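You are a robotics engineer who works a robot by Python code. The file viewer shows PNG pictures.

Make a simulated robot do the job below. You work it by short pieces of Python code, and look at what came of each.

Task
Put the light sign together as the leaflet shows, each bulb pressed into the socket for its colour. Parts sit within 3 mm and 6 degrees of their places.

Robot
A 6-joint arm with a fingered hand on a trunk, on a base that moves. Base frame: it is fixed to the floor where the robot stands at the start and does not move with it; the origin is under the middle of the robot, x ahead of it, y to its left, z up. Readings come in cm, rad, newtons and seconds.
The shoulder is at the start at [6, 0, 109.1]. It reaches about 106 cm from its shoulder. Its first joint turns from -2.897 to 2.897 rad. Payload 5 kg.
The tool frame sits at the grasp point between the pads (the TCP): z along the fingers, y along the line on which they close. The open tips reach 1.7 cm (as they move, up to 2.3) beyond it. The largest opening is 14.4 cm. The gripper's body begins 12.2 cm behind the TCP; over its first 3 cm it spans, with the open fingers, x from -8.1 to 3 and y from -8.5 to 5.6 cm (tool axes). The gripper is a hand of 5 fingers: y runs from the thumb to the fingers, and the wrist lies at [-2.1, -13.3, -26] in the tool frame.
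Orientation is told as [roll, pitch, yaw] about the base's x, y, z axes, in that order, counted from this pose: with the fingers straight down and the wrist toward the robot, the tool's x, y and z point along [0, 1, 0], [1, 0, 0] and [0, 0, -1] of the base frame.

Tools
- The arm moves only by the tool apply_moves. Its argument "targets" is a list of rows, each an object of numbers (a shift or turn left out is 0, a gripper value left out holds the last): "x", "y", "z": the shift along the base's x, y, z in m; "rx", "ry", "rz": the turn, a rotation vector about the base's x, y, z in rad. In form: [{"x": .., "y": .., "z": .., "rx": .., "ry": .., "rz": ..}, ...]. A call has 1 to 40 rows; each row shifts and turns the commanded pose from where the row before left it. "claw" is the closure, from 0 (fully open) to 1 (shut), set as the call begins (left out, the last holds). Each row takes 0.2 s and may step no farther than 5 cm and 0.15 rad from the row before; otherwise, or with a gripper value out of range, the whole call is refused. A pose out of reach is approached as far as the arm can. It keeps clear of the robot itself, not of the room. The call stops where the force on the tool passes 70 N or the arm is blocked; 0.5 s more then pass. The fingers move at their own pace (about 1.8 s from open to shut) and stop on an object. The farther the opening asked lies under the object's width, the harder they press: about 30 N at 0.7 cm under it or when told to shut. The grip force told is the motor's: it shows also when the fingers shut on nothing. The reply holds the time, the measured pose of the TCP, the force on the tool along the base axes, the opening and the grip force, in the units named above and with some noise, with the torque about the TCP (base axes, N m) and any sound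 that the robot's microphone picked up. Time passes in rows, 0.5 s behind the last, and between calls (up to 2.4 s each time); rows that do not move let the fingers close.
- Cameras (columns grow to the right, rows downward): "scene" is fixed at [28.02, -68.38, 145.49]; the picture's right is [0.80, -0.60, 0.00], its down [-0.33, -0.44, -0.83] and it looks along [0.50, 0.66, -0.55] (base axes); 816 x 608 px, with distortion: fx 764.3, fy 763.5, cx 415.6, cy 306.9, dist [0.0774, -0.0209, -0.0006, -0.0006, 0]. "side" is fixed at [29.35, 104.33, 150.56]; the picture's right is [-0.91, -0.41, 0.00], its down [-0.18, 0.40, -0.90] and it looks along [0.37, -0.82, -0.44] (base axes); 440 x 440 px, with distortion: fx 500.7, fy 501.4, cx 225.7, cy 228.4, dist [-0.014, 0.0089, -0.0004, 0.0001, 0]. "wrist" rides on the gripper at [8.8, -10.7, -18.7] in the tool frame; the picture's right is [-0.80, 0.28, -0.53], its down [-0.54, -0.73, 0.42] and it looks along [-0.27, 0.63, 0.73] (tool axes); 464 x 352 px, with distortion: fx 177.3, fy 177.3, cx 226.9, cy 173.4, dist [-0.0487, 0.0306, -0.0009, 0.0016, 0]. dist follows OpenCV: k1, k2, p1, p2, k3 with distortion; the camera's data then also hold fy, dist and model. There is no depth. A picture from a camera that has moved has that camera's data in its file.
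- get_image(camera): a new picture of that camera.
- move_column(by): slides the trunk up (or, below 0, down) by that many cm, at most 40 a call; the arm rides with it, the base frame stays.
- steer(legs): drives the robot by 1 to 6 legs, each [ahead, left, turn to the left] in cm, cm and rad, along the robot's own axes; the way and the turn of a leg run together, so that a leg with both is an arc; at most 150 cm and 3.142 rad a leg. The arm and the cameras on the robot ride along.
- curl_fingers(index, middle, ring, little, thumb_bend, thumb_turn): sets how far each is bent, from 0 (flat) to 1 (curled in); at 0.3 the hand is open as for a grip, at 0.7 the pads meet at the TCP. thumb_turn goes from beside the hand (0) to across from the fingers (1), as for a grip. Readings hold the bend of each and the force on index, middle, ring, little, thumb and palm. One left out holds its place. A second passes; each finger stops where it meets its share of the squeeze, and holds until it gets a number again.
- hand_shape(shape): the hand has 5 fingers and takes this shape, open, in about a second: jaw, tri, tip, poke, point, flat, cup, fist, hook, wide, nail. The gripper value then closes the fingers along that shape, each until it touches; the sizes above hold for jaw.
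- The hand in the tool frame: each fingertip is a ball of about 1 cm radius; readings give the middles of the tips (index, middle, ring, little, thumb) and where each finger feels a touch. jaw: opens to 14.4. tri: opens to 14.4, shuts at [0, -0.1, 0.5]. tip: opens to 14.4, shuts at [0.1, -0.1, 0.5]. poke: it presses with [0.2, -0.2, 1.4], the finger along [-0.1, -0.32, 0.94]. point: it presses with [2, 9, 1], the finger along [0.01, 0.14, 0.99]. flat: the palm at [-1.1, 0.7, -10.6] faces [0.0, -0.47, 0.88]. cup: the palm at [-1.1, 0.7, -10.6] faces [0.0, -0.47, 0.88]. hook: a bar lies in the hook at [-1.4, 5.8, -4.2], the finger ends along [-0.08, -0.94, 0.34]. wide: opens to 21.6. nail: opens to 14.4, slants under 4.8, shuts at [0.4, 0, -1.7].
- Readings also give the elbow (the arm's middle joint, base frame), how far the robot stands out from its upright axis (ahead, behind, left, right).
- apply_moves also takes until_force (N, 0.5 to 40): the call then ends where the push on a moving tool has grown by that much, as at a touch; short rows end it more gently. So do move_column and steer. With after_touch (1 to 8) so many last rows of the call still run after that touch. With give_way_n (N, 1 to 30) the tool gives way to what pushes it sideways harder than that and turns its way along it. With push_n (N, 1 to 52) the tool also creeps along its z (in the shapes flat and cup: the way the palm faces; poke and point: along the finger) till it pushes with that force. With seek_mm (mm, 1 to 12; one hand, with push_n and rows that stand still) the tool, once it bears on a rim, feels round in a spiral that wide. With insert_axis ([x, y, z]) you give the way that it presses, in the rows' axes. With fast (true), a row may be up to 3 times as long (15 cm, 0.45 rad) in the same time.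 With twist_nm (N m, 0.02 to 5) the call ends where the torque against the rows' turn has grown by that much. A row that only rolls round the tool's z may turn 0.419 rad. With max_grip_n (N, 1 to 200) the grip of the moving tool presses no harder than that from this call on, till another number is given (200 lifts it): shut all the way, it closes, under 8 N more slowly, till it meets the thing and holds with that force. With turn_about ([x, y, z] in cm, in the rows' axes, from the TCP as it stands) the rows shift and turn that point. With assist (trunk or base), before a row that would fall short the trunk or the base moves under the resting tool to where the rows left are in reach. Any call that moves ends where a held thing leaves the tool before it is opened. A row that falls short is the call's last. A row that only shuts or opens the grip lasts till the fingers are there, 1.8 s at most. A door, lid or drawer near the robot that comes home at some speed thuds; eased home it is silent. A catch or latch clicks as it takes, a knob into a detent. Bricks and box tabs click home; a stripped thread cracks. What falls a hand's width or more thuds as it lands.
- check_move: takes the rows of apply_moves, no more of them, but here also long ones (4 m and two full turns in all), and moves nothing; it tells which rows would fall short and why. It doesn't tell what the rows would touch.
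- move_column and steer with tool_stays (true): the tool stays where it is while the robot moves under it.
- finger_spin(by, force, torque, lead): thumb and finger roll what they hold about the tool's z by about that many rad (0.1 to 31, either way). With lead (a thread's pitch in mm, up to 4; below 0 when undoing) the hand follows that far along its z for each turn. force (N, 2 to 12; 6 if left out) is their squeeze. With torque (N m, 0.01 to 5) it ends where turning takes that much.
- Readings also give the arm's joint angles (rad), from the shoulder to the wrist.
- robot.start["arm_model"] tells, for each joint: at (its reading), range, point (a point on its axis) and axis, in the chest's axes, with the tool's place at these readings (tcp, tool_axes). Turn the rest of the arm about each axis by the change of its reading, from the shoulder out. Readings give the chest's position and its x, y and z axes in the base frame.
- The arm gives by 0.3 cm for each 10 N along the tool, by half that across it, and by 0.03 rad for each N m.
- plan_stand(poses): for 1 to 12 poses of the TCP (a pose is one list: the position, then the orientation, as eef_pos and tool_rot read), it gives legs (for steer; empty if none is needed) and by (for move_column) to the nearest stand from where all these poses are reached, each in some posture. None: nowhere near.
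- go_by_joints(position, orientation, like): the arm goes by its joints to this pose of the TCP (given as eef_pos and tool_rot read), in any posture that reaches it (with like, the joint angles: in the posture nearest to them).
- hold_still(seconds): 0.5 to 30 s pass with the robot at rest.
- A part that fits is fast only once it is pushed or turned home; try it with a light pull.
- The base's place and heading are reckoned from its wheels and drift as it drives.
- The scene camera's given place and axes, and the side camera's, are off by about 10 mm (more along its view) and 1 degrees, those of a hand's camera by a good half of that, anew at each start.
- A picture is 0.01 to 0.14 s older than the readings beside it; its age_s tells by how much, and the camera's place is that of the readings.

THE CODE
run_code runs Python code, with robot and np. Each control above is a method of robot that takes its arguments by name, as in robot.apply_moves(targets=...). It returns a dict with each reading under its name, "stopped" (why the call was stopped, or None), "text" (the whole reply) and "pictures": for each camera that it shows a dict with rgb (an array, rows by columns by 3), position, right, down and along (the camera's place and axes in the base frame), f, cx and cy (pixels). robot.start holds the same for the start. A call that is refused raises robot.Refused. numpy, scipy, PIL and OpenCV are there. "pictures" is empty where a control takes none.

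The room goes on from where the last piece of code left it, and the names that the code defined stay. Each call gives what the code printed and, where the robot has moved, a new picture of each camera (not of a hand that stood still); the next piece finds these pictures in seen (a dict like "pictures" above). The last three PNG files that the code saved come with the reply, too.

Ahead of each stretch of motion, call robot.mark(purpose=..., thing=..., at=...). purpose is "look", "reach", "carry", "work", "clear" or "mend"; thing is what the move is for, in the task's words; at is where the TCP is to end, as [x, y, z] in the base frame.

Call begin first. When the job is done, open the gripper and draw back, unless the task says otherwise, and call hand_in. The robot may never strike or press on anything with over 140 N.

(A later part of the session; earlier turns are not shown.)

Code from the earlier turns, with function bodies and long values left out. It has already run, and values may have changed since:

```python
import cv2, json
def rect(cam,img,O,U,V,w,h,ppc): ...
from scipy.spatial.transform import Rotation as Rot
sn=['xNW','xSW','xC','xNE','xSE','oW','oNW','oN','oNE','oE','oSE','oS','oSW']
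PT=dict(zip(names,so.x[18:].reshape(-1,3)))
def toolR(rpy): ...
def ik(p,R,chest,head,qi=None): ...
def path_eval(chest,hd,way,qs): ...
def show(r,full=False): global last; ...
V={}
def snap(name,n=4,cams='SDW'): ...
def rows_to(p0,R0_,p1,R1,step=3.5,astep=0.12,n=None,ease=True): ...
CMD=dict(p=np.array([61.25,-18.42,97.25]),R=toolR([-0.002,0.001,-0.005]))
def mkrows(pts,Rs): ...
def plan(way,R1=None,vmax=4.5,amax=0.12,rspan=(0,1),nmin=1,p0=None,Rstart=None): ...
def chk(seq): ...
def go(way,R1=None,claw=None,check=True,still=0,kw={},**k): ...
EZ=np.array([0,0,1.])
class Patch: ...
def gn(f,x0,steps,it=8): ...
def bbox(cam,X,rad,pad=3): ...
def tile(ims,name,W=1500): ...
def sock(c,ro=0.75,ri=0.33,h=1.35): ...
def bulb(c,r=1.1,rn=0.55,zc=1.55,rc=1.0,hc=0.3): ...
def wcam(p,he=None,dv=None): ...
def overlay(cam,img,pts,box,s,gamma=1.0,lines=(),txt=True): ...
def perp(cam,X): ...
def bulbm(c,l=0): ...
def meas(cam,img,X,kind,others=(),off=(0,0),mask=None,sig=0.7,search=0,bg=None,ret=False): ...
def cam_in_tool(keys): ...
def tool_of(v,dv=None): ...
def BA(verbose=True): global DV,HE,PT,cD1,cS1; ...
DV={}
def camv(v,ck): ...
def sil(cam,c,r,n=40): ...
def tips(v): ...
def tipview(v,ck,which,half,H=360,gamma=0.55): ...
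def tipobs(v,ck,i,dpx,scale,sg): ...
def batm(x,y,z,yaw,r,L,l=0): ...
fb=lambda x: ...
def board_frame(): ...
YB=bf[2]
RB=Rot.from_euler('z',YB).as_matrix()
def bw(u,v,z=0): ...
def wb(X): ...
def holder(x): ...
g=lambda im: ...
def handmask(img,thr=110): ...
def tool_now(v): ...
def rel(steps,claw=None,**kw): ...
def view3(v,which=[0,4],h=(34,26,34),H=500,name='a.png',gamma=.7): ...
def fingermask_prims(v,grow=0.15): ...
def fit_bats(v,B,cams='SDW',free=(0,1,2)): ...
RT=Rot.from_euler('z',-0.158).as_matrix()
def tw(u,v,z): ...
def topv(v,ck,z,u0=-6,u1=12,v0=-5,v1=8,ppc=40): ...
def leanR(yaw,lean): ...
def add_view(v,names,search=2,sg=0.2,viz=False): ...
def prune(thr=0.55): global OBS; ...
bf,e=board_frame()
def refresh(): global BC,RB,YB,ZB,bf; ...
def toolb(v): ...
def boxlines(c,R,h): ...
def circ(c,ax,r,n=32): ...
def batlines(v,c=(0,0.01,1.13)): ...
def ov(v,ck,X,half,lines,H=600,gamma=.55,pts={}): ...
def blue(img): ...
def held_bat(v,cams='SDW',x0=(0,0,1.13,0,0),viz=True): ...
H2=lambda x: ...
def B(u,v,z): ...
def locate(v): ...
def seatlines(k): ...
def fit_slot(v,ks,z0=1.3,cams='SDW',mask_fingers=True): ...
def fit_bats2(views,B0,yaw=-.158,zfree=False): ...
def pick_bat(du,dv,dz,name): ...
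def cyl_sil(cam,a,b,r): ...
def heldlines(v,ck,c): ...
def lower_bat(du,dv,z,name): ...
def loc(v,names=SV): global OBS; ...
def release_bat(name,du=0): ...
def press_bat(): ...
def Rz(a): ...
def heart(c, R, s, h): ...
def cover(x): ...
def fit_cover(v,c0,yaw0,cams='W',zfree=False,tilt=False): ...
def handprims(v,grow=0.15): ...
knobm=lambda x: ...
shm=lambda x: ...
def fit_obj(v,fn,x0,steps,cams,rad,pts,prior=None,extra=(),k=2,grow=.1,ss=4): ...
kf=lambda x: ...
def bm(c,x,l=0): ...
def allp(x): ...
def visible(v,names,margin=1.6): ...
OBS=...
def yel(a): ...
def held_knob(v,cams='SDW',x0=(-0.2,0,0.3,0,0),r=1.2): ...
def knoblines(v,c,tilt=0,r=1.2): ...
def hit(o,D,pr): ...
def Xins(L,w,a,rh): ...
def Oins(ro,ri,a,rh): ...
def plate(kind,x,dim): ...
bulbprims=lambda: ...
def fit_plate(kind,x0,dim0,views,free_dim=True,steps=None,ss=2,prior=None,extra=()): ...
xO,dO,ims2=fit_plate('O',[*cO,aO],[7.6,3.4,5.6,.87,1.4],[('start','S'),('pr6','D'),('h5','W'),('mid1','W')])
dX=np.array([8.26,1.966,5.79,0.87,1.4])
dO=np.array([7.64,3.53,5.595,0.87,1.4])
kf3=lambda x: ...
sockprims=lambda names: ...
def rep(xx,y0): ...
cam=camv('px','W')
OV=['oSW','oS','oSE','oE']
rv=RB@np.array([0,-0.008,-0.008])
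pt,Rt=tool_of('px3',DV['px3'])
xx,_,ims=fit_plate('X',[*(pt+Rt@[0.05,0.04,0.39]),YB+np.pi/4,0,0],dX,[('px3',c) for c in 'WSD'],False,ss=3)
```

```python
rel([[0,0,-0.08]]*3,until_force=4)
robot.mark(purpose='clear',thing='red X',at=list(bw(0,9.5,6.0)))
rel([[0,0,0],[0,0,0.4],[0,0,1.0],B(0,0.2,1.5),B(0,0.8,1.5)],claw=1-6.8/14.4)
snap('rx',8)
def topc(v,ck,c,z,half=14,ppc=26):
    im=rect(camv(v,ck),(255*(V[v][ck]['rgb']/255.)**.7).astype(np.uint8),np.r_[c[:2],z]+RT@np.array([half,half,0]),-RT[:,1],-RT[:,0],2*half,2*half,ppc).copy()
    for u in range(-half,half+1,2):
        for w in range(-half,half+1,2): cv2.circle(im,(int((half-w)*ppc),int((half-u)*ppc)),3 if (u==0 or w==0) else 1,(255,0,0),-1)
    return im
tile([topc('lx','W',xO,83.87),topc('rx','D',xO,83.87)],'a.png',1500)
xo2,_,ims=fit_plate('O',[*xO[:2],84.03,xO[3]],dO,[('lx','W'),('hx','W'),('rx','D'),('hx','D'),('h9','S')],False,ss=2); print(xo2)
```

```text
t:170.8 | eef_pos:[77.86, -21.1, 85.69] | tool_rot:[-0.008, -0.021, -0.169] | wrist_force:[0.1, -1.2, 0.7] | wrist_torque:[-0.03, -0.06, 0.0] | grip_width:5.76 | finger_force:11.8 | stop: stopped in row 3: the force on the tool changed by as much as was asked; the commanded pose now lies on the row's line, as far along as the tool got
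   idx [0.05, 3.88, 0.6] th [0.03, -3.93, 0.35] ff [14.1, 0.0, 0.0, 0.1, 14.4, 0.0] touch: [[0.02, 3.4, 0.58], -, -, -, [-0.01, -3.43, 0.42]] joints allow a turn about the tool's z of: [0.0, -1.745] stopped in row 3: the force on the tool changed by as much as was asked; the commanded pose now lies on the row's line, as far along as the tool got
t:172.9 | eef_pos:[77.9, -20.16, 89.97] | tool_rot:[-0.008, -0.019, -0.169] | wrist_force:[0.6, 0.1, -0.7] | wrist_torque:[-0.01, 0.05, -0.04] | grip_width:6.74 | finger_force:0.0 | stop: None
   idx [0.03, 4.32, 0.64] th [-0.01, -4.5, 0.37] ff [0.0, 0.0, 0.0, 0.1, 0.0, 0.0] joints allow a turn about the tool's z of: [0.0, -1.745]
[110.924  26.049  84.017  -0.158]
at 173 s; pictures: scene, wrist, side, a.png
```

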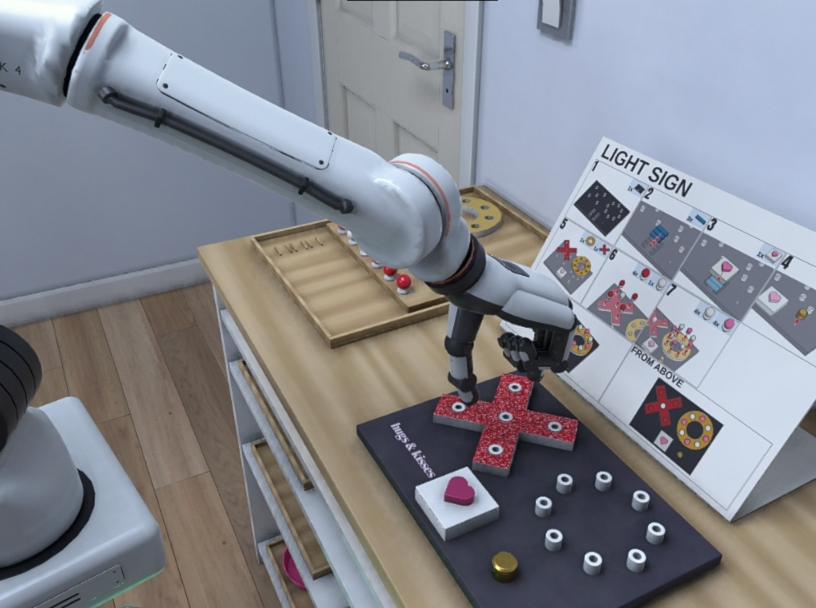

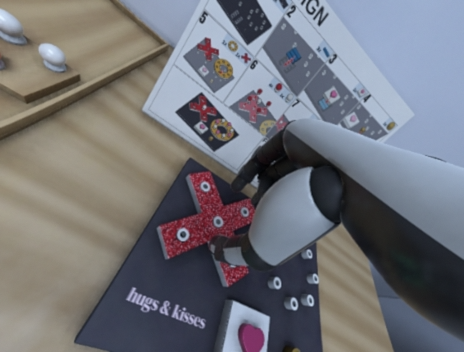

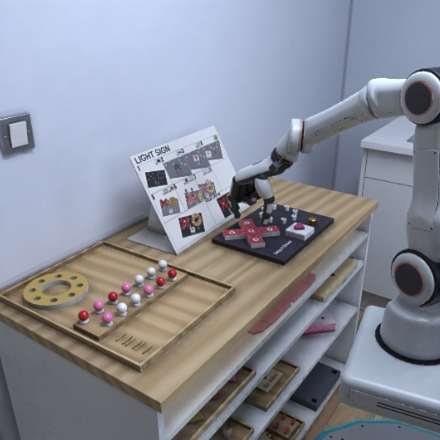

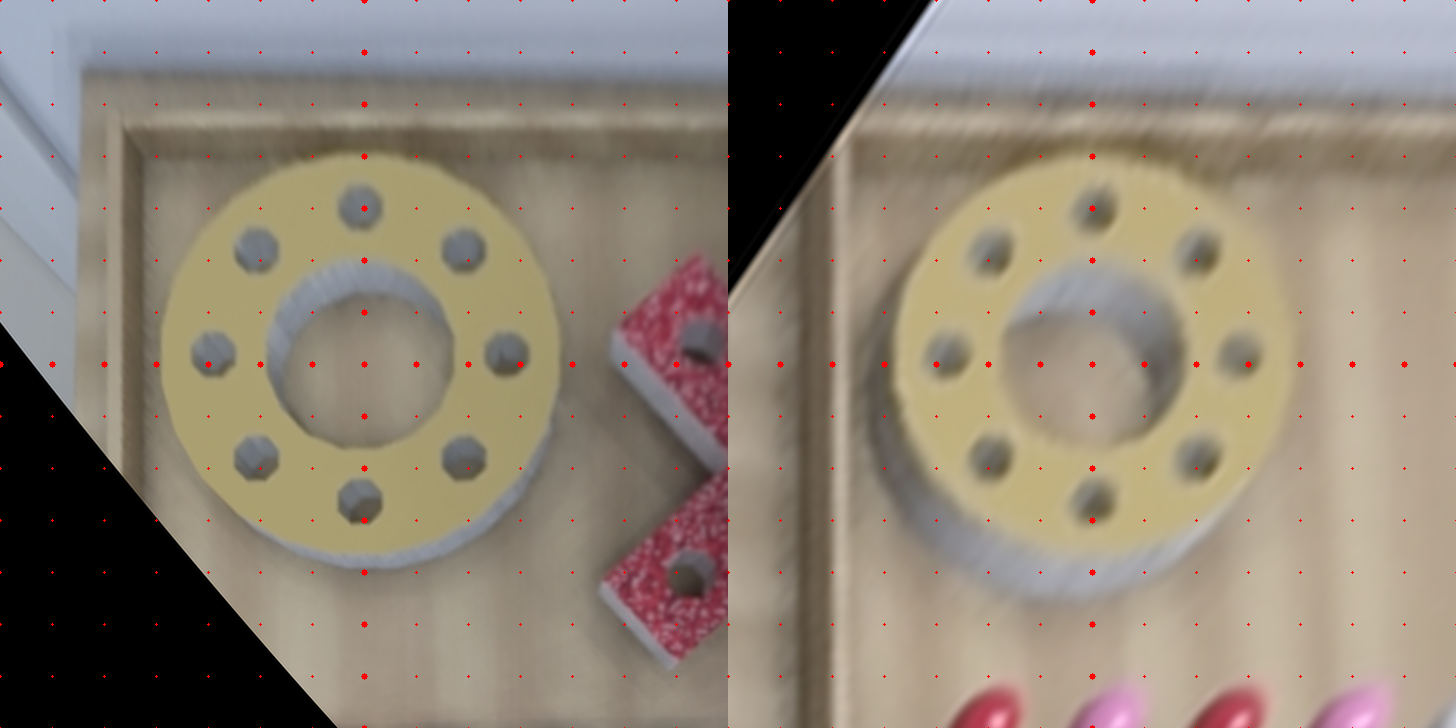

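```python
cO=np.array([110.9,26.05,84.1]); OC=bw(0,-bf[5]/2,1.5)
for y in (-0.158+np.pi/4,-0.158-np.pi/4):
    print(round(y,3),chk([([81,-2,92],YB),([95,15,92],(y+YB)/2),(cO+[0,0,6],y),(cO,y),(cO+[0,0,7],y),([84,12,92],(y+YB)/2),([76,-20,91],YB),(OC+[0,0,3],YB),(OC,YB)]))
    q=np.array(last['joint angles'])
    for p_,yy in [([81,-2,92],YB),([88,7,92],(y+3*YB)/4),([95,15,92],(y+YB)/2),(cO+[0,0,6],y),(cO,y)]:
        q,e=ik(p_,toolR([0,0,yy]),np.array(last['chest position']),-0.004,q); print('  ',q,round(e,2))
print(last['bend'])
```

```text
0.627 every row is in reach
   [ 0.163 -0.069  0.     2.101 -0.143  0.537 -0.127] 0.0
   [ 0.003  0.112  0.     1.899 -0.099  0.563 -0.211] 0.0
   [-0.097  0.326  0.     1.622 -0.013  0.647 -0.404] 0.0
   [-0.162  1.123  0.     0.37  -0.039  1.269 -0.89 ] 0.0
   [-0.162  1.074  0.     0.604  0.07   1.056 -0.894] 0.0
-0.943 would fall short: row 3, 4, 5 (row 3: the arm is stretched; short by 4.0 cm and 0.087 rad; another posture of the arm reaches the last pose; with assist the robot looks for a place from which the rows are in reach)
   [ 0.163 -0.069  0.     2.101 -0.143  0.537 -0.127] 0.0
   [-0.11   0.12   0.     1.889 -0.683  0.698  0.631] 0.0
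   [-0.28   0.38   0.     1.545 -0.898  0.997  0.904] 0.0
   [-0.402  1.227  0.     0.205 -1.177  1.766  0.773] 3.48
   [-0.401  1.301  0.     0.205 -1.155  1.711  0.837] 2.64
[0.51, 0.93, 0.95, 0.96, 0.51, 1.0]
at 173 s; pictures: scene, wrist, side
```

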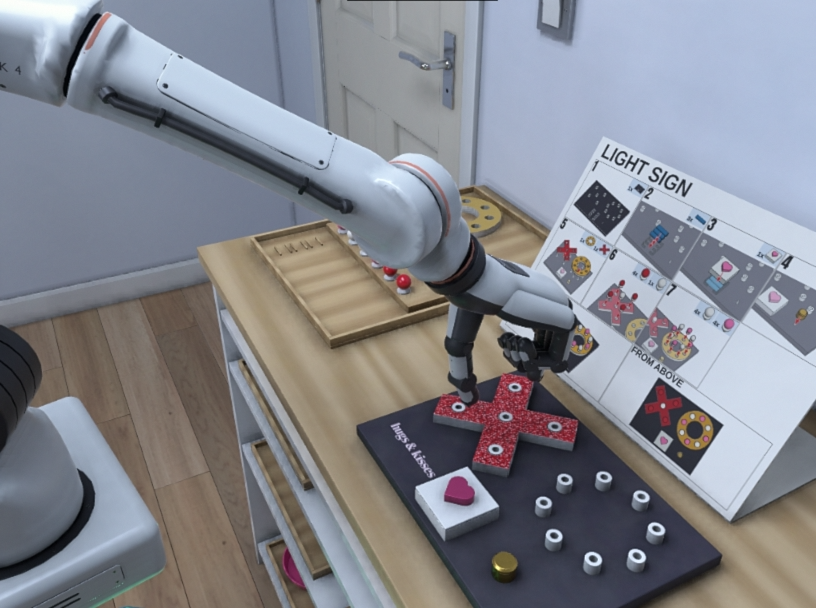

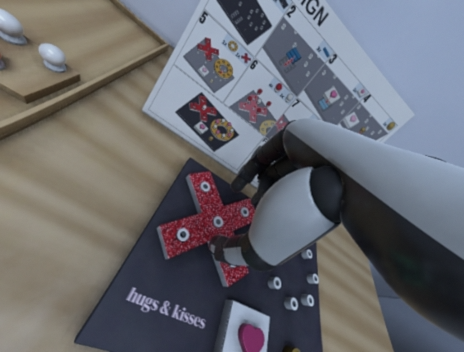

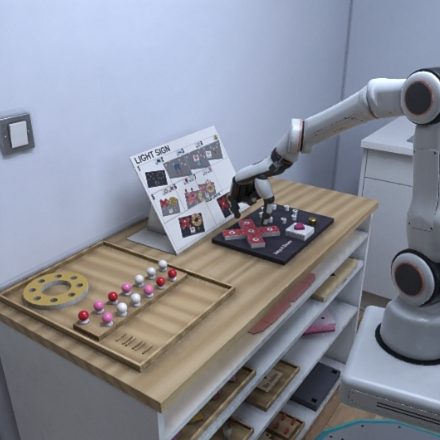

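```python
YO=-0.158+np.radians(46)
robot.mark(purpose='reach',thing='gold O',at=[110.8,26.2,84.0])
RO=toolR([0,0,YO]); tgt=cO-RO@np.array([-0.2,0,0])
go([[79.5,-12,91.3],[85,4,92],[98,18,91.3],[107,24,89.3],[tgt[0],tgt[1],87.3]],RO,claw=0.0,vmax=4.2,rspan=(0.25,0.95))
show(robot.curl_fingers(index=0.25,middle=0.25,thumb_bend=0.25))
snap('ho',6); print(last['fingertips'],last['bend'],last['joint angles'])
pt,Rt=tool_of('ho')
xx,_,ims=fit_plate('O',xo2,dO,[('ho','W')],False,prior=[9,9,.001,9]); print(xx,Rt.T@(xx[:3]-pt),tool_now('ho')[::2])
tile(ims+[tipview('ho','W',[0,1,4],80,500),tipview('ho','S',[0,1,4],70,500),tipview('ho','D',[0,1,4],50,500)],'a.png',1600)
```

```text
t:177.2 | eef_pos:[110.8, 26.28, 87.39] | tool_rot:[0.005, -0.001, 0.648] | wrist_force:[-0.4, 0.2, 0.0] | wrist_torque:[-0.01, -0.02, -0.03] | grip_width:13.91 | finger_force:0.0 | stop: None
   idx [0.01, 8.23, 0.41] th [-0.01, -8.24, 0.4] ff [0.1, 0.1, 0.0, 0.0, 0.1, 0.1] joints allow a turn about the tool's z of: [1.047, 0.0]
t:178.5 | eef_pos:[110.8, 26.27, 87.37] | tool_rot:[0.005, -0.001, 0.648] | wrist_force:[-0.1, 0.6, -0.4] | wrist_torque:[0.06, 0.0, -0.03] | grip_width:15.17 | finger_force:0.1 | stop: None
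   idx [0.87, 7.64, 0.57] th [0.0, -8.93, -0.01] ff [0.1, 0.1, 0.1, 0.0, 0.0, 0.1] mean force: [0.06, -0.04, -0.03]
[[0.87, 7.64, 0.57], [-1.43, -0.2, -5.51], [-3.52, -0.85, -7.92], [-5.19, -1.16, -8.83], [0.0, -8.93, -0.01]] [0.32, 0.88, 0.95, 0.96, 0.16, 0.97] [-0.161, 1.073, 0.0, 0.522, 0.035, 1.161, -0.916]
[110.759  26.044  84.018  -0.156] [-0.198 -0.148  3.429] (array([110.77 ,  26.276,  87.448]), array([0.006, 0.   , 0.647]))
at 178 s; pictures: scene, wrist, side, a.png
```

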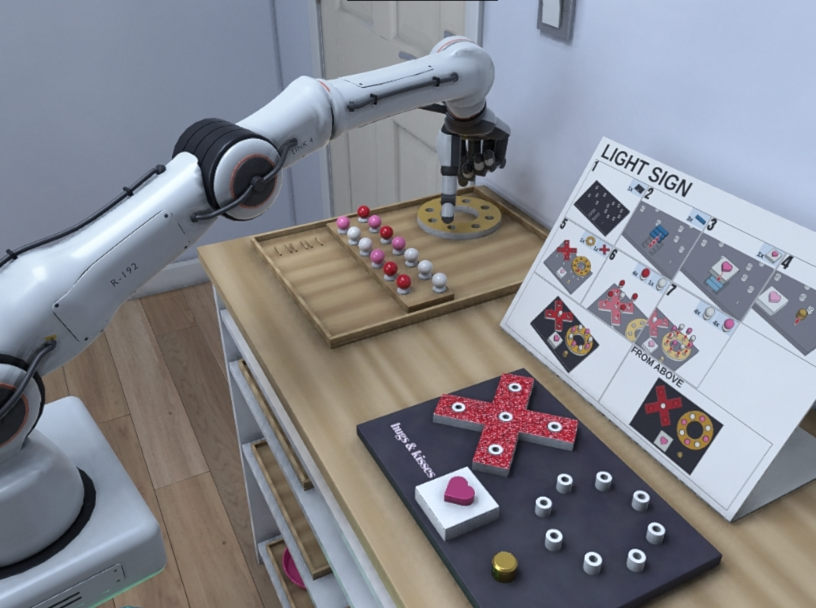

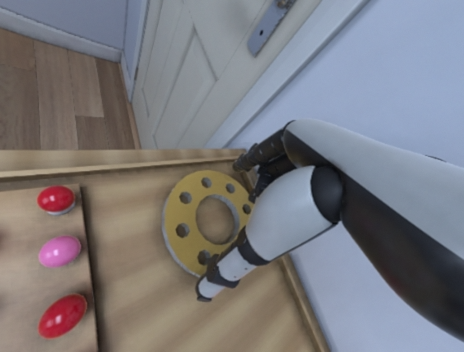

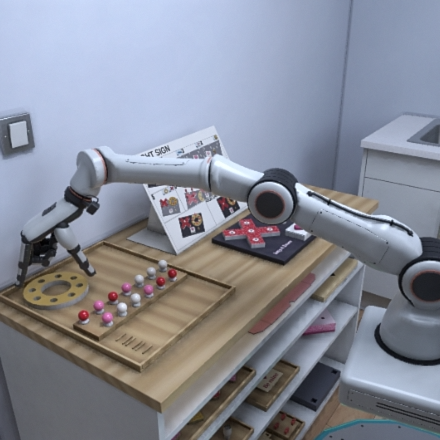

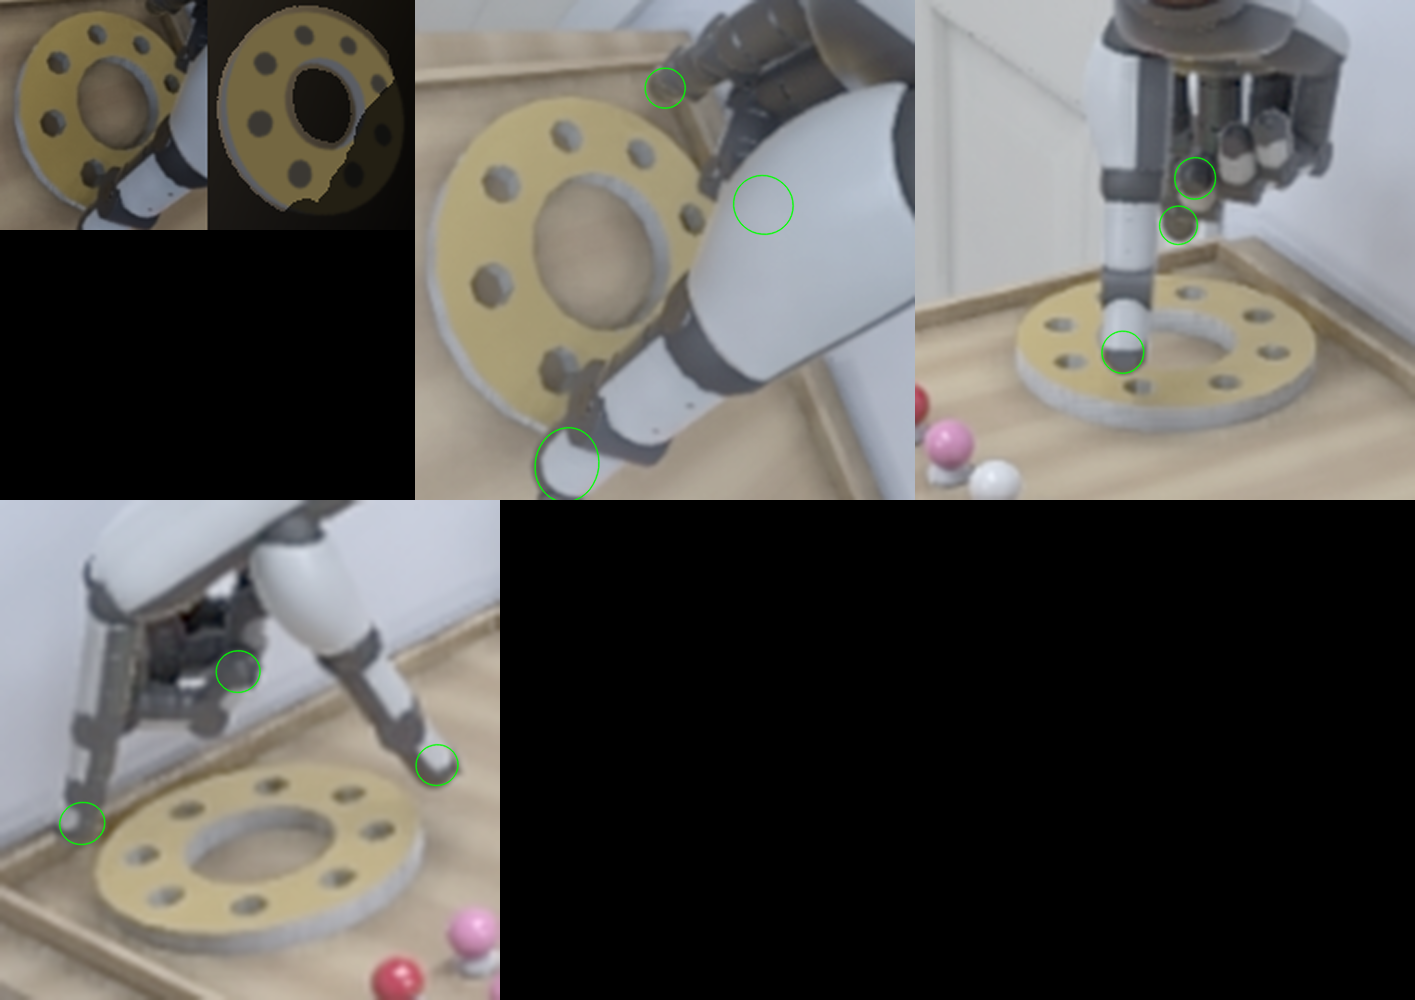

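```python
YO=-0.158+np.radians(20); RO=toolR([0,0,YO]); cO=np.array([110.82,26.04,84.03])
tgt=cO-RO@np.array([-0.2,5.6,0])
robot.mark(purpose='reach',thing='gold O',at=[tgt[0],tgt[1],84.4])
show(robot.hand_shape(shape='tri'))
go([[tgt[0],tgt[1],86.9]],RO,claw=1-4.7/14.4,vmax=1.6,nmin=7)
snap('ho2',6); print(last['fingertips'],last['bend'])
pt,Rt=tool_of('ho2')
xx,_,ims=fit_plate('O',xo2,dO,[('ho2','W')],False,prior=[9,9,.001,9]); print(xx,Rt.T@(xx[:3]-pt),tool_now('ho2')[::2])
tile(ims+[tipview('ho2','W',[0,1,4],60,460),tipview('ho2','S',[0,1,4],50,460),tipview('ho2','D',[0,1,4],40,460)],'a.png',1900)
```

```text
t:179.4 | eef_pos:[110.8, 26.27, 87.37] | tool_rot:[0.005, -0.001, 0.648] | wrist_force:[-0.6, -0.5, -0.3] | wrist_torque:[0.01, 0.0, 0.01] | grip_width:13.53 | finger_force:0.0 | stop: None
   idx [1.2, 7.89, 0.69] th [0.01, -8.23, 0.34] ff [0.1, 0.0, 0.0, 0.0, 0.1, 0.0]
t:181.4 | eef_pos:[105.24, 25.18, 86.95] | tool_rot:[0.006, 0.002, 0.191] | wrist_force:[-0.2, -0.4, 0.9] | wrist_torque:[0.01, -0.01, 0.01] | grip_width:4.82 | finger_force:0.0 | stop: None
   idx [1.2, 3.34, 0.47] th [0.05, -3.48, 0.39] ff [0.0, 0.0, 0.0, 0.1, 0.0, 0.1] joints allow a turn about the tool's z of: [1.222, -1.047]
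[[1.2, 3.34, 0.47], [-1.23, 3.27, 0.53], [-3.52, -0.85, -7.92], [-5.14, -1.18, -8.83], [0.05, -3.48, 0.39]] [0.57, 0.57, 0.95, 0.97, 0.56, 1.0]
[110.741  25.919  84.017  -0.159] [-0.211  5.622  3.007] (array([105.18 ,  25.057,  87.022]), array([ 0.003, -0.001,  0.19 ]))
at 181 s; pictures: scene, wrist, side, a.png
```

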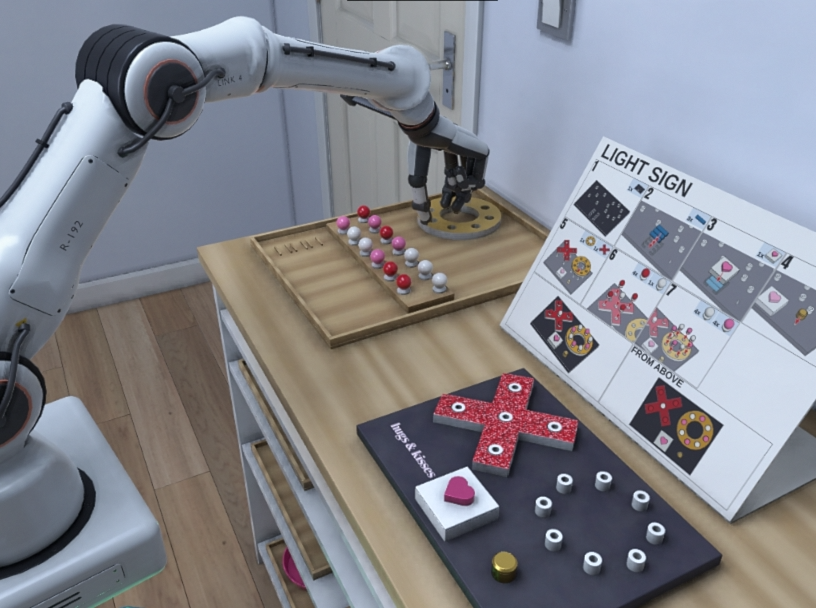

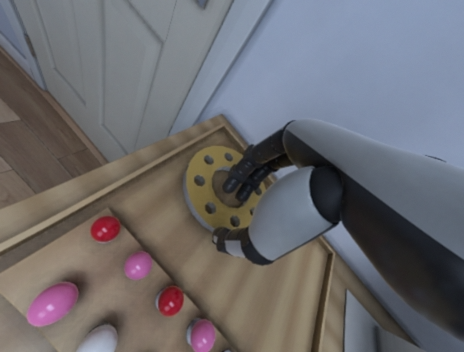

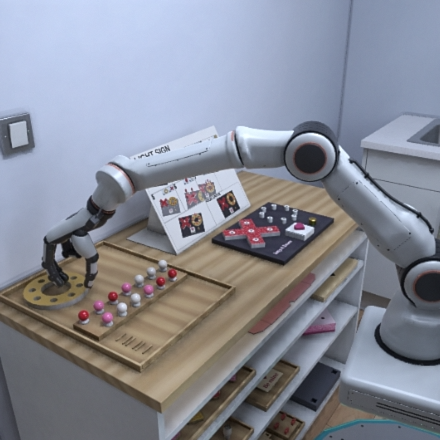

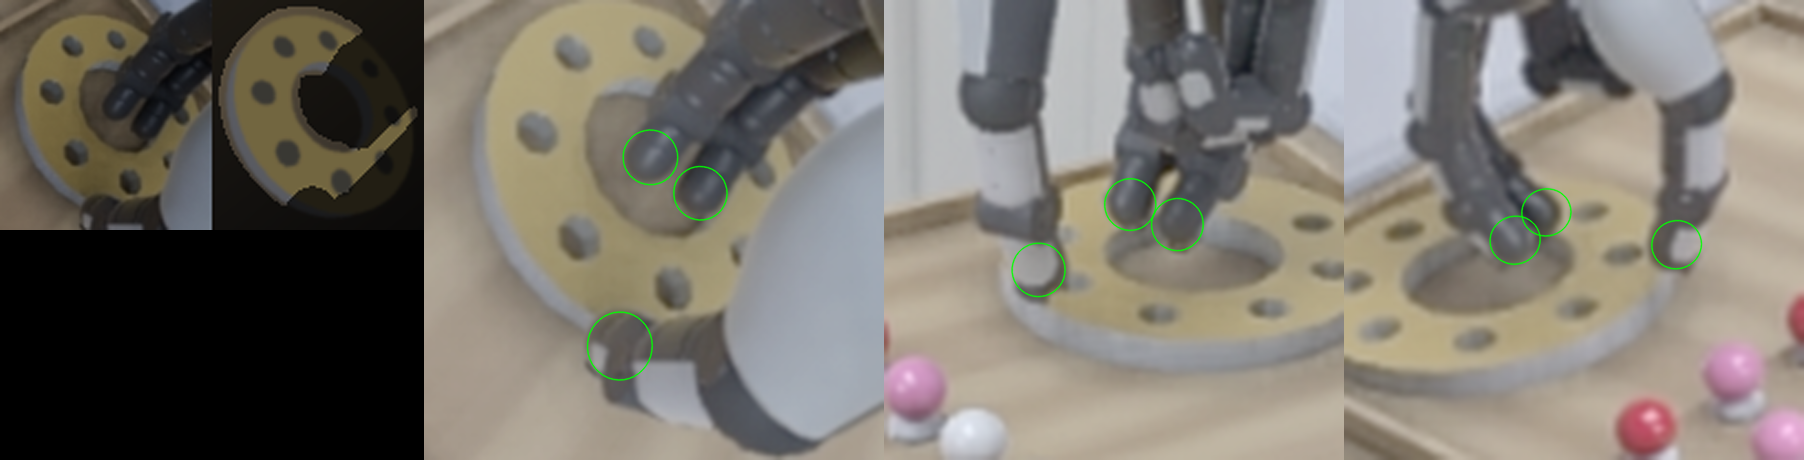

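```python
d=Rt@np.array([-0.19,0.14,0]); d[2]=0; rv=RO[:,0]*0.012
rel([list(d*.5+[0,0,-0.6])+list(rv*.5),list(d*.5+[0,0,-0.6])+list(rv*.5),[0,0,-0.5],[0,0,-0.35]]+[[0,0,-0.15]]*6,until_force=3.5)
if last['eef_pos'][2]<84.6:
    rel([[0,0,0]]*3,claw=1.0,max_grip_n=14); print(last['fingertips'])
    robot.mark(purpose='carry',thing='gold O',at=list(bw(-5.25,-10.4,1.8)))
    if last['grip_width']>3: rel([[0,0,0.2],[0,0,0.4],[0,0,0.6],[0,0,0],[0,0,0],[0,0,0]])
snap('lo',6); pt,Rt=tool_of('lo')
xx,_,ims=fit_plate('O',[*(pt+Rt@[0.0,5.48,0.4]),xo2[3],0,0],dO,[('lo',c) for c in 'WSD'],False); print(xx,Rt.T@(xx[:3]-pt),'tilt tool',Rt.T@np.r_[xx[4:6],0],tool_now('lo')[::2])
tile(ims+[tipview('lo','W',[0,1,4],50,400),tipview('lo','S',[0,1,4],50,400),tipview('lo','D',[0,1,4],44,400)],'a.png',1900)
```

```text
t:184.0 | eef_pos:[105.58, 24.96, 84.28] | tool_rot:[0.001, 0.009, 0.192] | wrist_force:[0.9, -0.4, 0.5] | wrist_torque:[0.01, -0.03, -0.02] | grip_width:4.85 | finger_force:0.0 | stop: stopped in row 10: the force on the tool changed by as much as was asked; the commanded pose now lies on the row's line, as far along as the tool got
   idx [1.26, 3.26, 0.51] th [0.01, -3.57, 0.43] ff [0.9, 0.0, 0.0, 0.0, 0.0, 0.0] touch: [[1.94, 3.4, 1.66], -, -, -, -] joints allow a turn about the tool's z of: [1.222, -1.047] stopped in row 10: the force on the tool changed by as much as was asked; the commanded pose now lies on the row's line, as far along as the tool got
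t:185.6 | eef_pos:[105.37, 25.01, 84.28] | tool_rot:[0.001, 0.009, 0.192] | wrist_force:[-0.1, 0.1, -0.3] | wrist_torque:[-0.01, -0.02, 0.04] | grip_width:3.94 | finger_force:13.9 | stop: None
   idx [1.15, 2.95, 0.53] th [0.02, -3.08, 0.41] ff [6.4, 6.0, 0.0, 0.0, 11.8, 0.0] mean force: [0.15, 0.37, 0.91] touch: [[1.45, 2.2, 0.63], [-1.61, 2.27, 0.55], -, -, [-0.1, -2.21, 0.39]] joints allow a turn about the tool's z of: [1.222, -1.047]
[[1.15, 2.95, 0.53], [-1.29, 2.89, 0.53], [-3.38, -0.98, -8.99], [-5.21, -0.96, -9.79], [0.02, -3.08, 0.41]]
t:186.9 | eef_pos:[105.39, 25.12, 85.5] | tool_rot:[0.001, 0.011, 0.192] | wrist_force:[0.4, 0.4, -1.4] | wrist_torque:[-0.01, 0.03, -0.02] | grip_width:3.92 | finger_force:13.6 | stop: None
   idx [1.15, 2.95, 0.53] th [0.02, -3.08, 0.41] ff [6.2, 5.5, 0.1, 0.1, 11.6, 0.0] mean force: [-0.04, -0.15, -0.9] touch: [[1.38, 2.05, 0.45], [-1.61, 2.06, 0.61], -, -, [-0.13, -2.21, 0.41]] joints allow a turn about the tool's z of: [1.222, -0.873]
[110.722  26.019  85.149  -0.153   0.006   0.017] [-0.078  5.517  0.41 ] tilt tool [ 0.016  0.01  -0.   ] (array([105.296,  25.044,  85.623]), array([-0.   ,  0.011,  0.192]))
at 187 s; pictures: scene, wrist, side, a.png
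```

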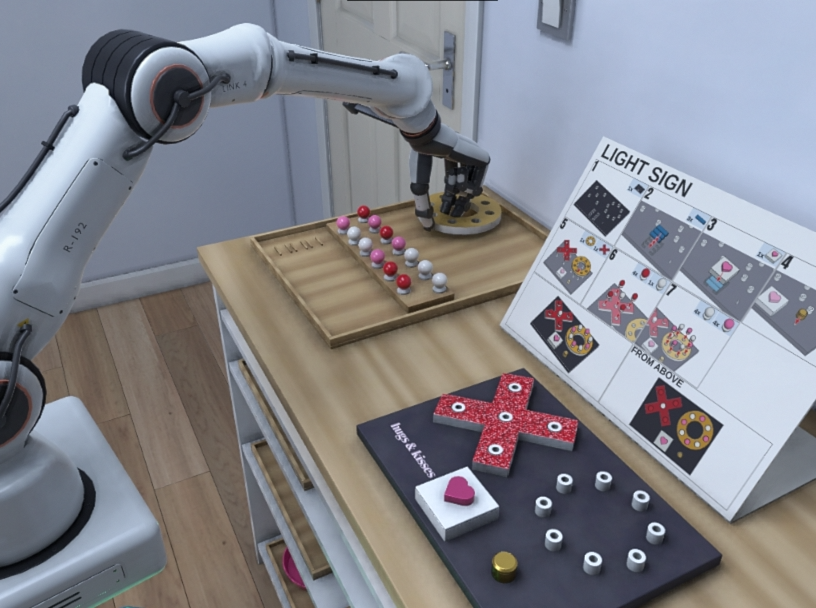

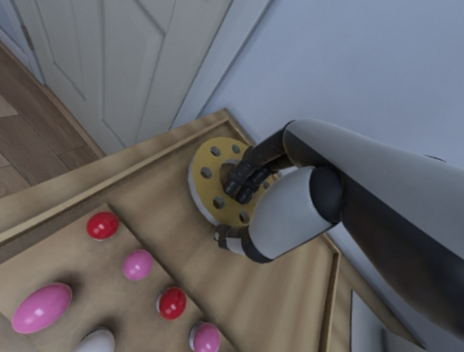

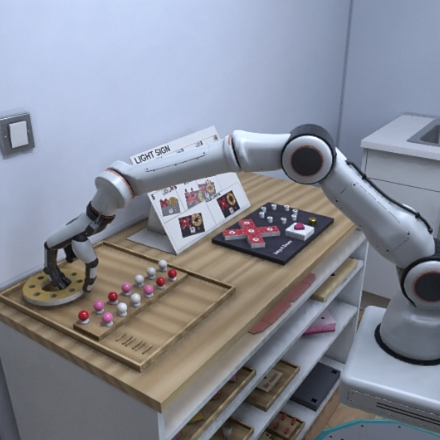

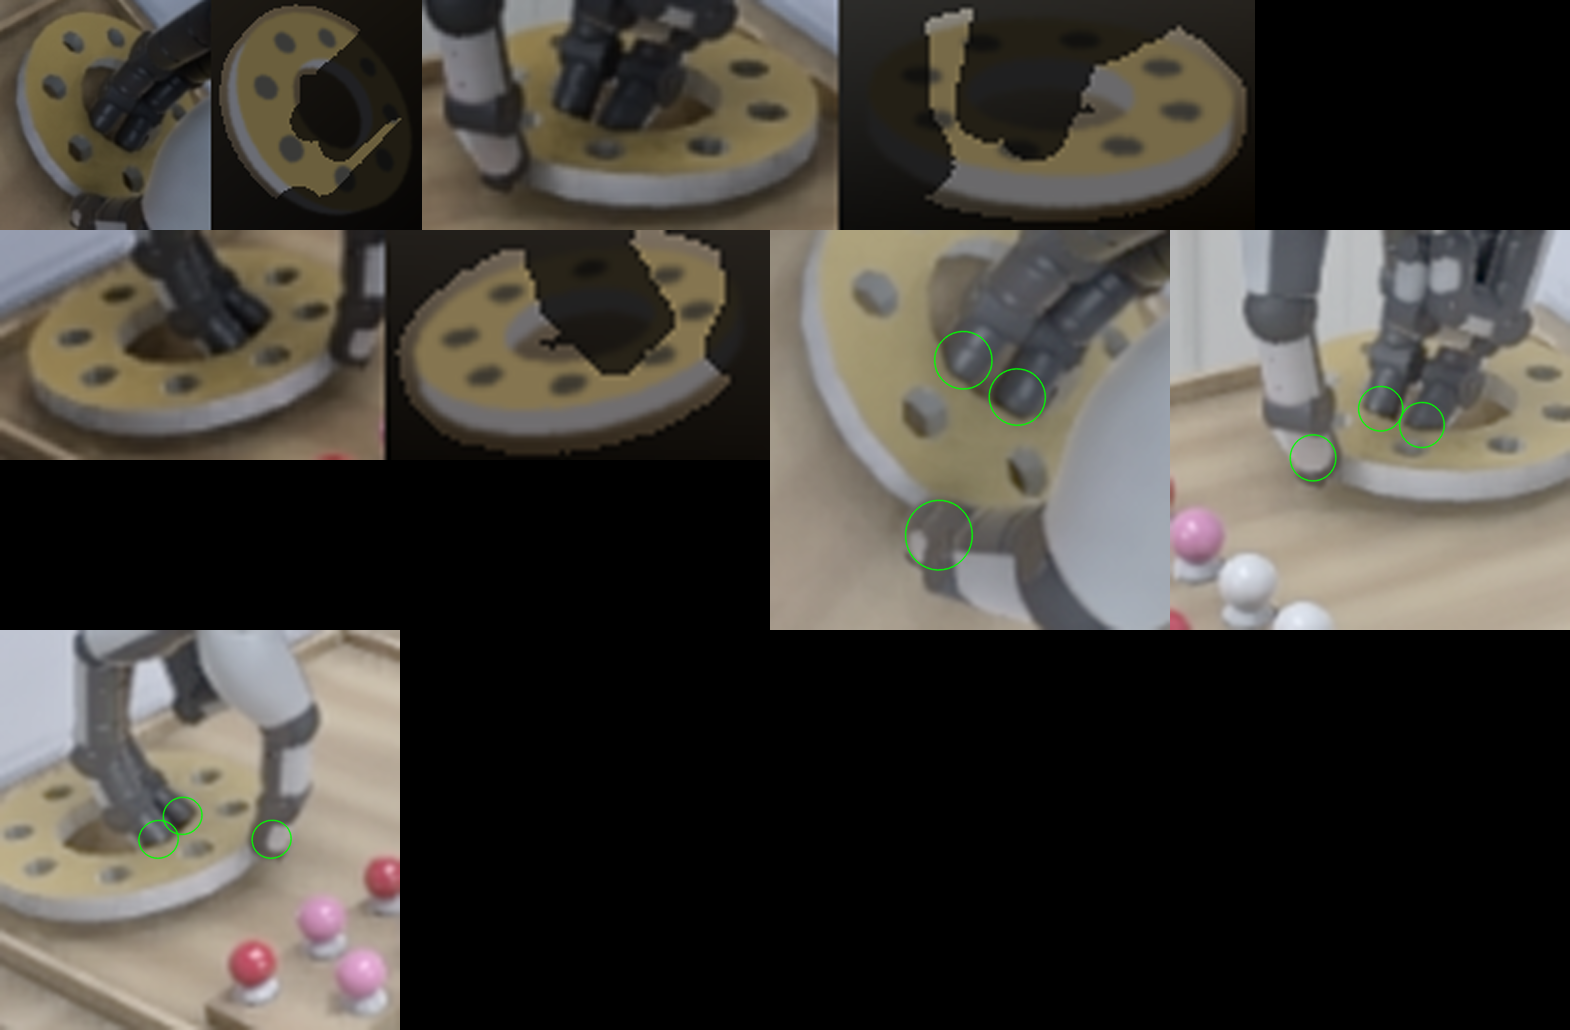

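```python
cring=np.array([-0.078,5.517,0.41])
ROp=Rz(YB+0.155)@Rot.from_rotvec([-0.004,-0.016,0]).as_matrix()@CMD['R']
OCw=bw(0,-bf[5]/2,1.4+0.8+1.4); tgt=OCw-ROp@cring
go([CMD['p']+[-0.8,-0.2,2.2],[101,24,90.0],[88,19,90.8],[76,2,90.6],[72,-22,90.3],list(tgt+[0.3,2.5,0.9]),tgt],ROp,vmax=3.8,rspan=(0.1,0.9))
snap('po',8); nm=visible('po',sn[:5],1.2); print(nm)
def add_flush(v,names,search=1):
    """sockets flush with a letter: white ring with a dark bore"""
    global OBS
    OBS=[o for o in OBS if o[0]!=v]; cam=camv(v,'W'); ims=[]
    for n in names:
        X=PT[n]; a,b=perp(cam,X); fn=lambda x:[(0,('cyl',X+a*x[0]+b*x[1]-EZ*0.01,X+a*x[0]+b*x[1],0.8,0.4))]
        p=Patch(cam,V[v]['W']['rgb'],bbox(cam,[X],0.9,4),ss=4); p.m&=p.near(fn([0,0]),2)
        x,e,sd=gn(lambda x:p.res(fn(x)),[0,0],[.2,.2]); OBS.append((v,'W',n,cam.proj(X+a*x[0]+b*x[1])[0],0.15)); ims.append(p.viz(fn(x),120))
    return ims
im0=add_flush('po',nm); print(locate('po'),toolb('po'),wb(last['eef_pos'])); pt,Rt=tool_of('po',DV['po'])
xx,_,ims=fit_plate('O',[*(pt+Rt@cring),YB,0,0],dO,[('po',c) for c in 'WSD'],False,ss=3); rep(xx,YB); print(Rt.T@(xx[:3]-pt),wb(OCw))
tile([cv2.resize(i,None,fx=1.5,fy=1.5) for i in ims]+im0,'a.png',1900)
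```

```text
t:192.8 | eef_pos:[69.37, -38.7, 88.07] | tool_rot:[-0.002, -0.004, 0.176] | wrist_force:[0.3, 0.7, -0.6] | wrist_torque:[0.0, 0.06, 0.04] | grip_width:3.9 | finger_force:13.9 | stop: None
   idx [1.23, 2.86, 0.54] th [0.07, -3.01, 0.32] ff [6.2, 6.6, 0.1, 0.1, 11.3, 0.0] touch: [[1.48, 2.26, 0.61], [-1.66, 2.21, 0.49], -, -, [-0.15, -2.19, 0.34]] joints allow a turn about the tool's z of: [0.698, -1.047]
['xNW', 'xSW', 'xC', 'xNE', 'xSE']
0.050653850402668434 (array([ -5.419, -10.368,   4.211]), array([-0.003, -0.004,  0.349])) [ -5.461 -10.309   4.108]
centre [-0.188 -8.519  3.707] yaw -0.001 tilt uv [-0.008  0.008  0.   ]
[-0.051  5.545  0.526] [ 0.    -8.508  3.6  ]
at 193 s; pictures: scene, wrist, side, a.png
```

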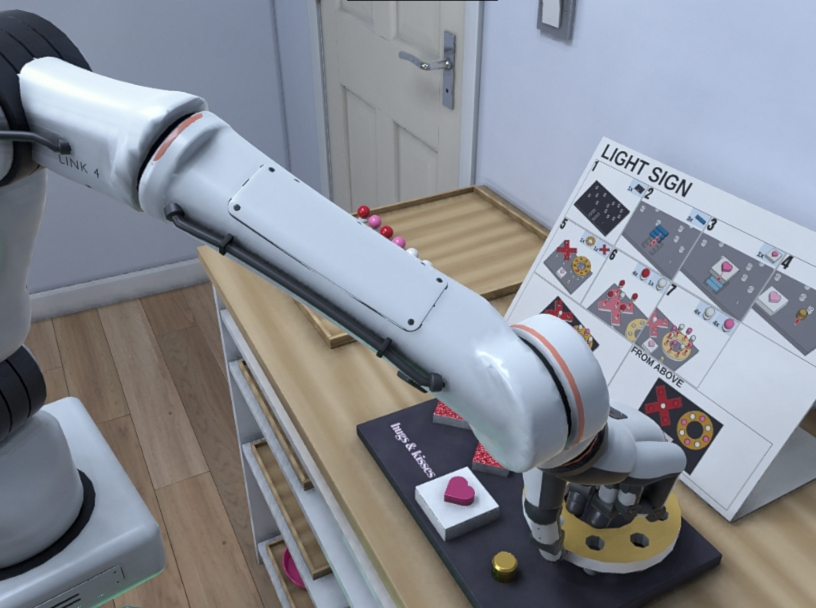

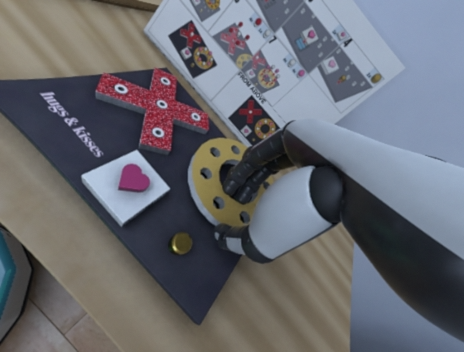

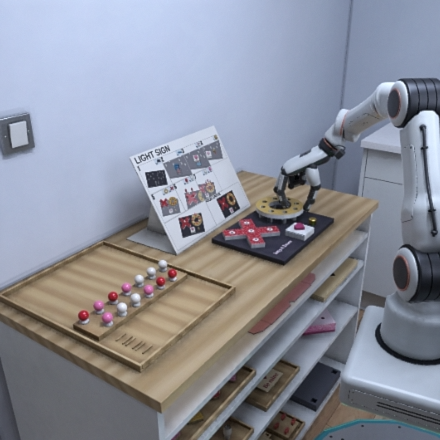

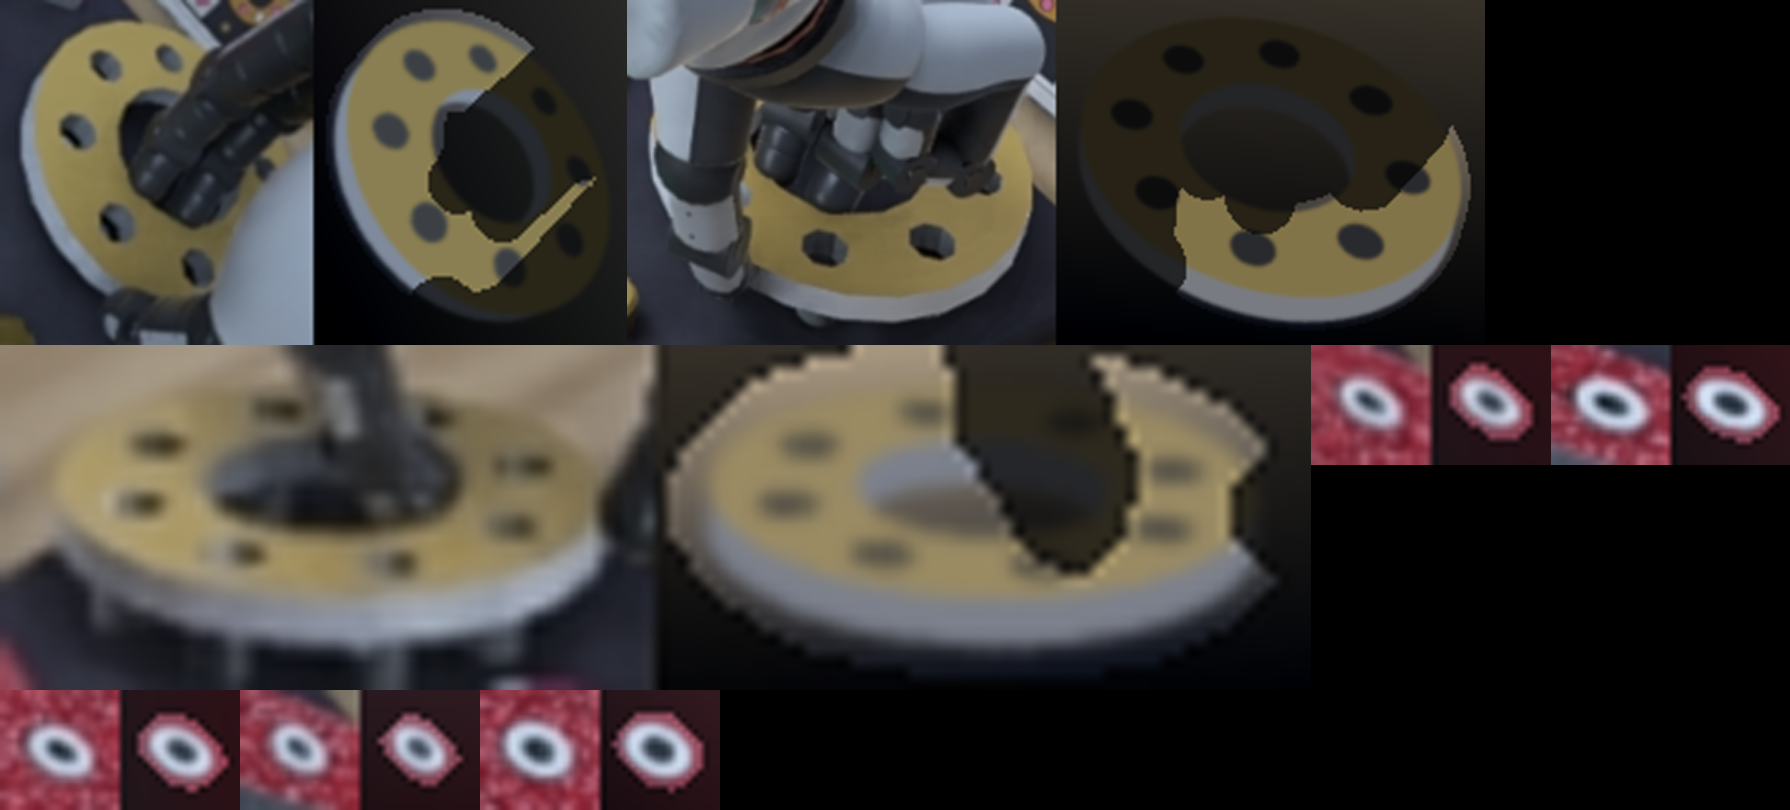

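```python
rv=RB@np.array([0.006,-0.006,0.001])
robot.mark(purpose='carry',thing='gold O',at=list(CMD['p']+B(0.18,0,-2.35)))
rel([list(B(0.12,0.01,-0.25))+list(rv*.6),list(B(0.06,0.0,-0.25))+list(rv*.4),[0,0,-0.15]])
def ringcheck(v):
    global xx
    snap(v,8); add_flush(v,sn[:5]); e=locate(v); pt,Rt=tool_of(v,DV[v])
    xx,_,ims=fit_plate('O',[*(pt+Rt@[-0.05,5.545,0.52]),YB,0,0],dO,[(v,c) for c in 'WSD'],False,ss=3); rep(xx,YB); print(round(e,3),toolb(v),Rt.T@(xx[:3]-pt))
    return ims
ims=ringcheck('po2')
for vs in ('WS','SD'):
    x2_,_,_=fit_plate('O',xx,dO,[('po2',c) for c in vs],False,ss=3); print(vs,end=' '); rep(x2_,YB)
tile([cv2.resize(i,None,fx=1.5,fy=1.5) for i in ims[:2]],'a.png',1900)
```

```text
t:193.7 | eef_pos:[69.7, -38.71, 87.39] | tool_rot:[0.005, -0.008, 0.176] | wrist_force:[0.6, 0.6, -1.7] | wrist_torque:[-0.03, 0.04, 0.01] | grip_width:3.77 | finger_force:14.5 | stop: None
   idx [1.23, 2.86, 0.54] th [-0.05, -3.02, 0.41] ff [5.9, 6.7, 0.0, 0.0, 11.3, 0.0] touch: [[1.46, 2.14, 0.65], [-1.63, 2.2, 0.61], -, -, [-0.25, -2.2, 0.37]] joints allow a turn about the tool's z of: [0.698, -1.047]
centre [ 0.045 -8.432  3.055] yaw 0.0091 tilt uv [-0.003 -0.002  0.   ]
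0.038 (array([ -5.209, -10.336,   3.52 ]), array([ 0.003, -0.008,  0.349])) [-0.008  5.585  0.508]
WS centre [ 0.058 -8.425  3.02 ] yaw 0.0089 tilt uv [-0.005  0.002  0.   ]
SD centre [ 0.088 -8.422  3.053] yaw 0.0027 tilt uv [ 0.001 -0.005  0.   ]
at 194 s; pictures: scene, wrist, side, a.png
```

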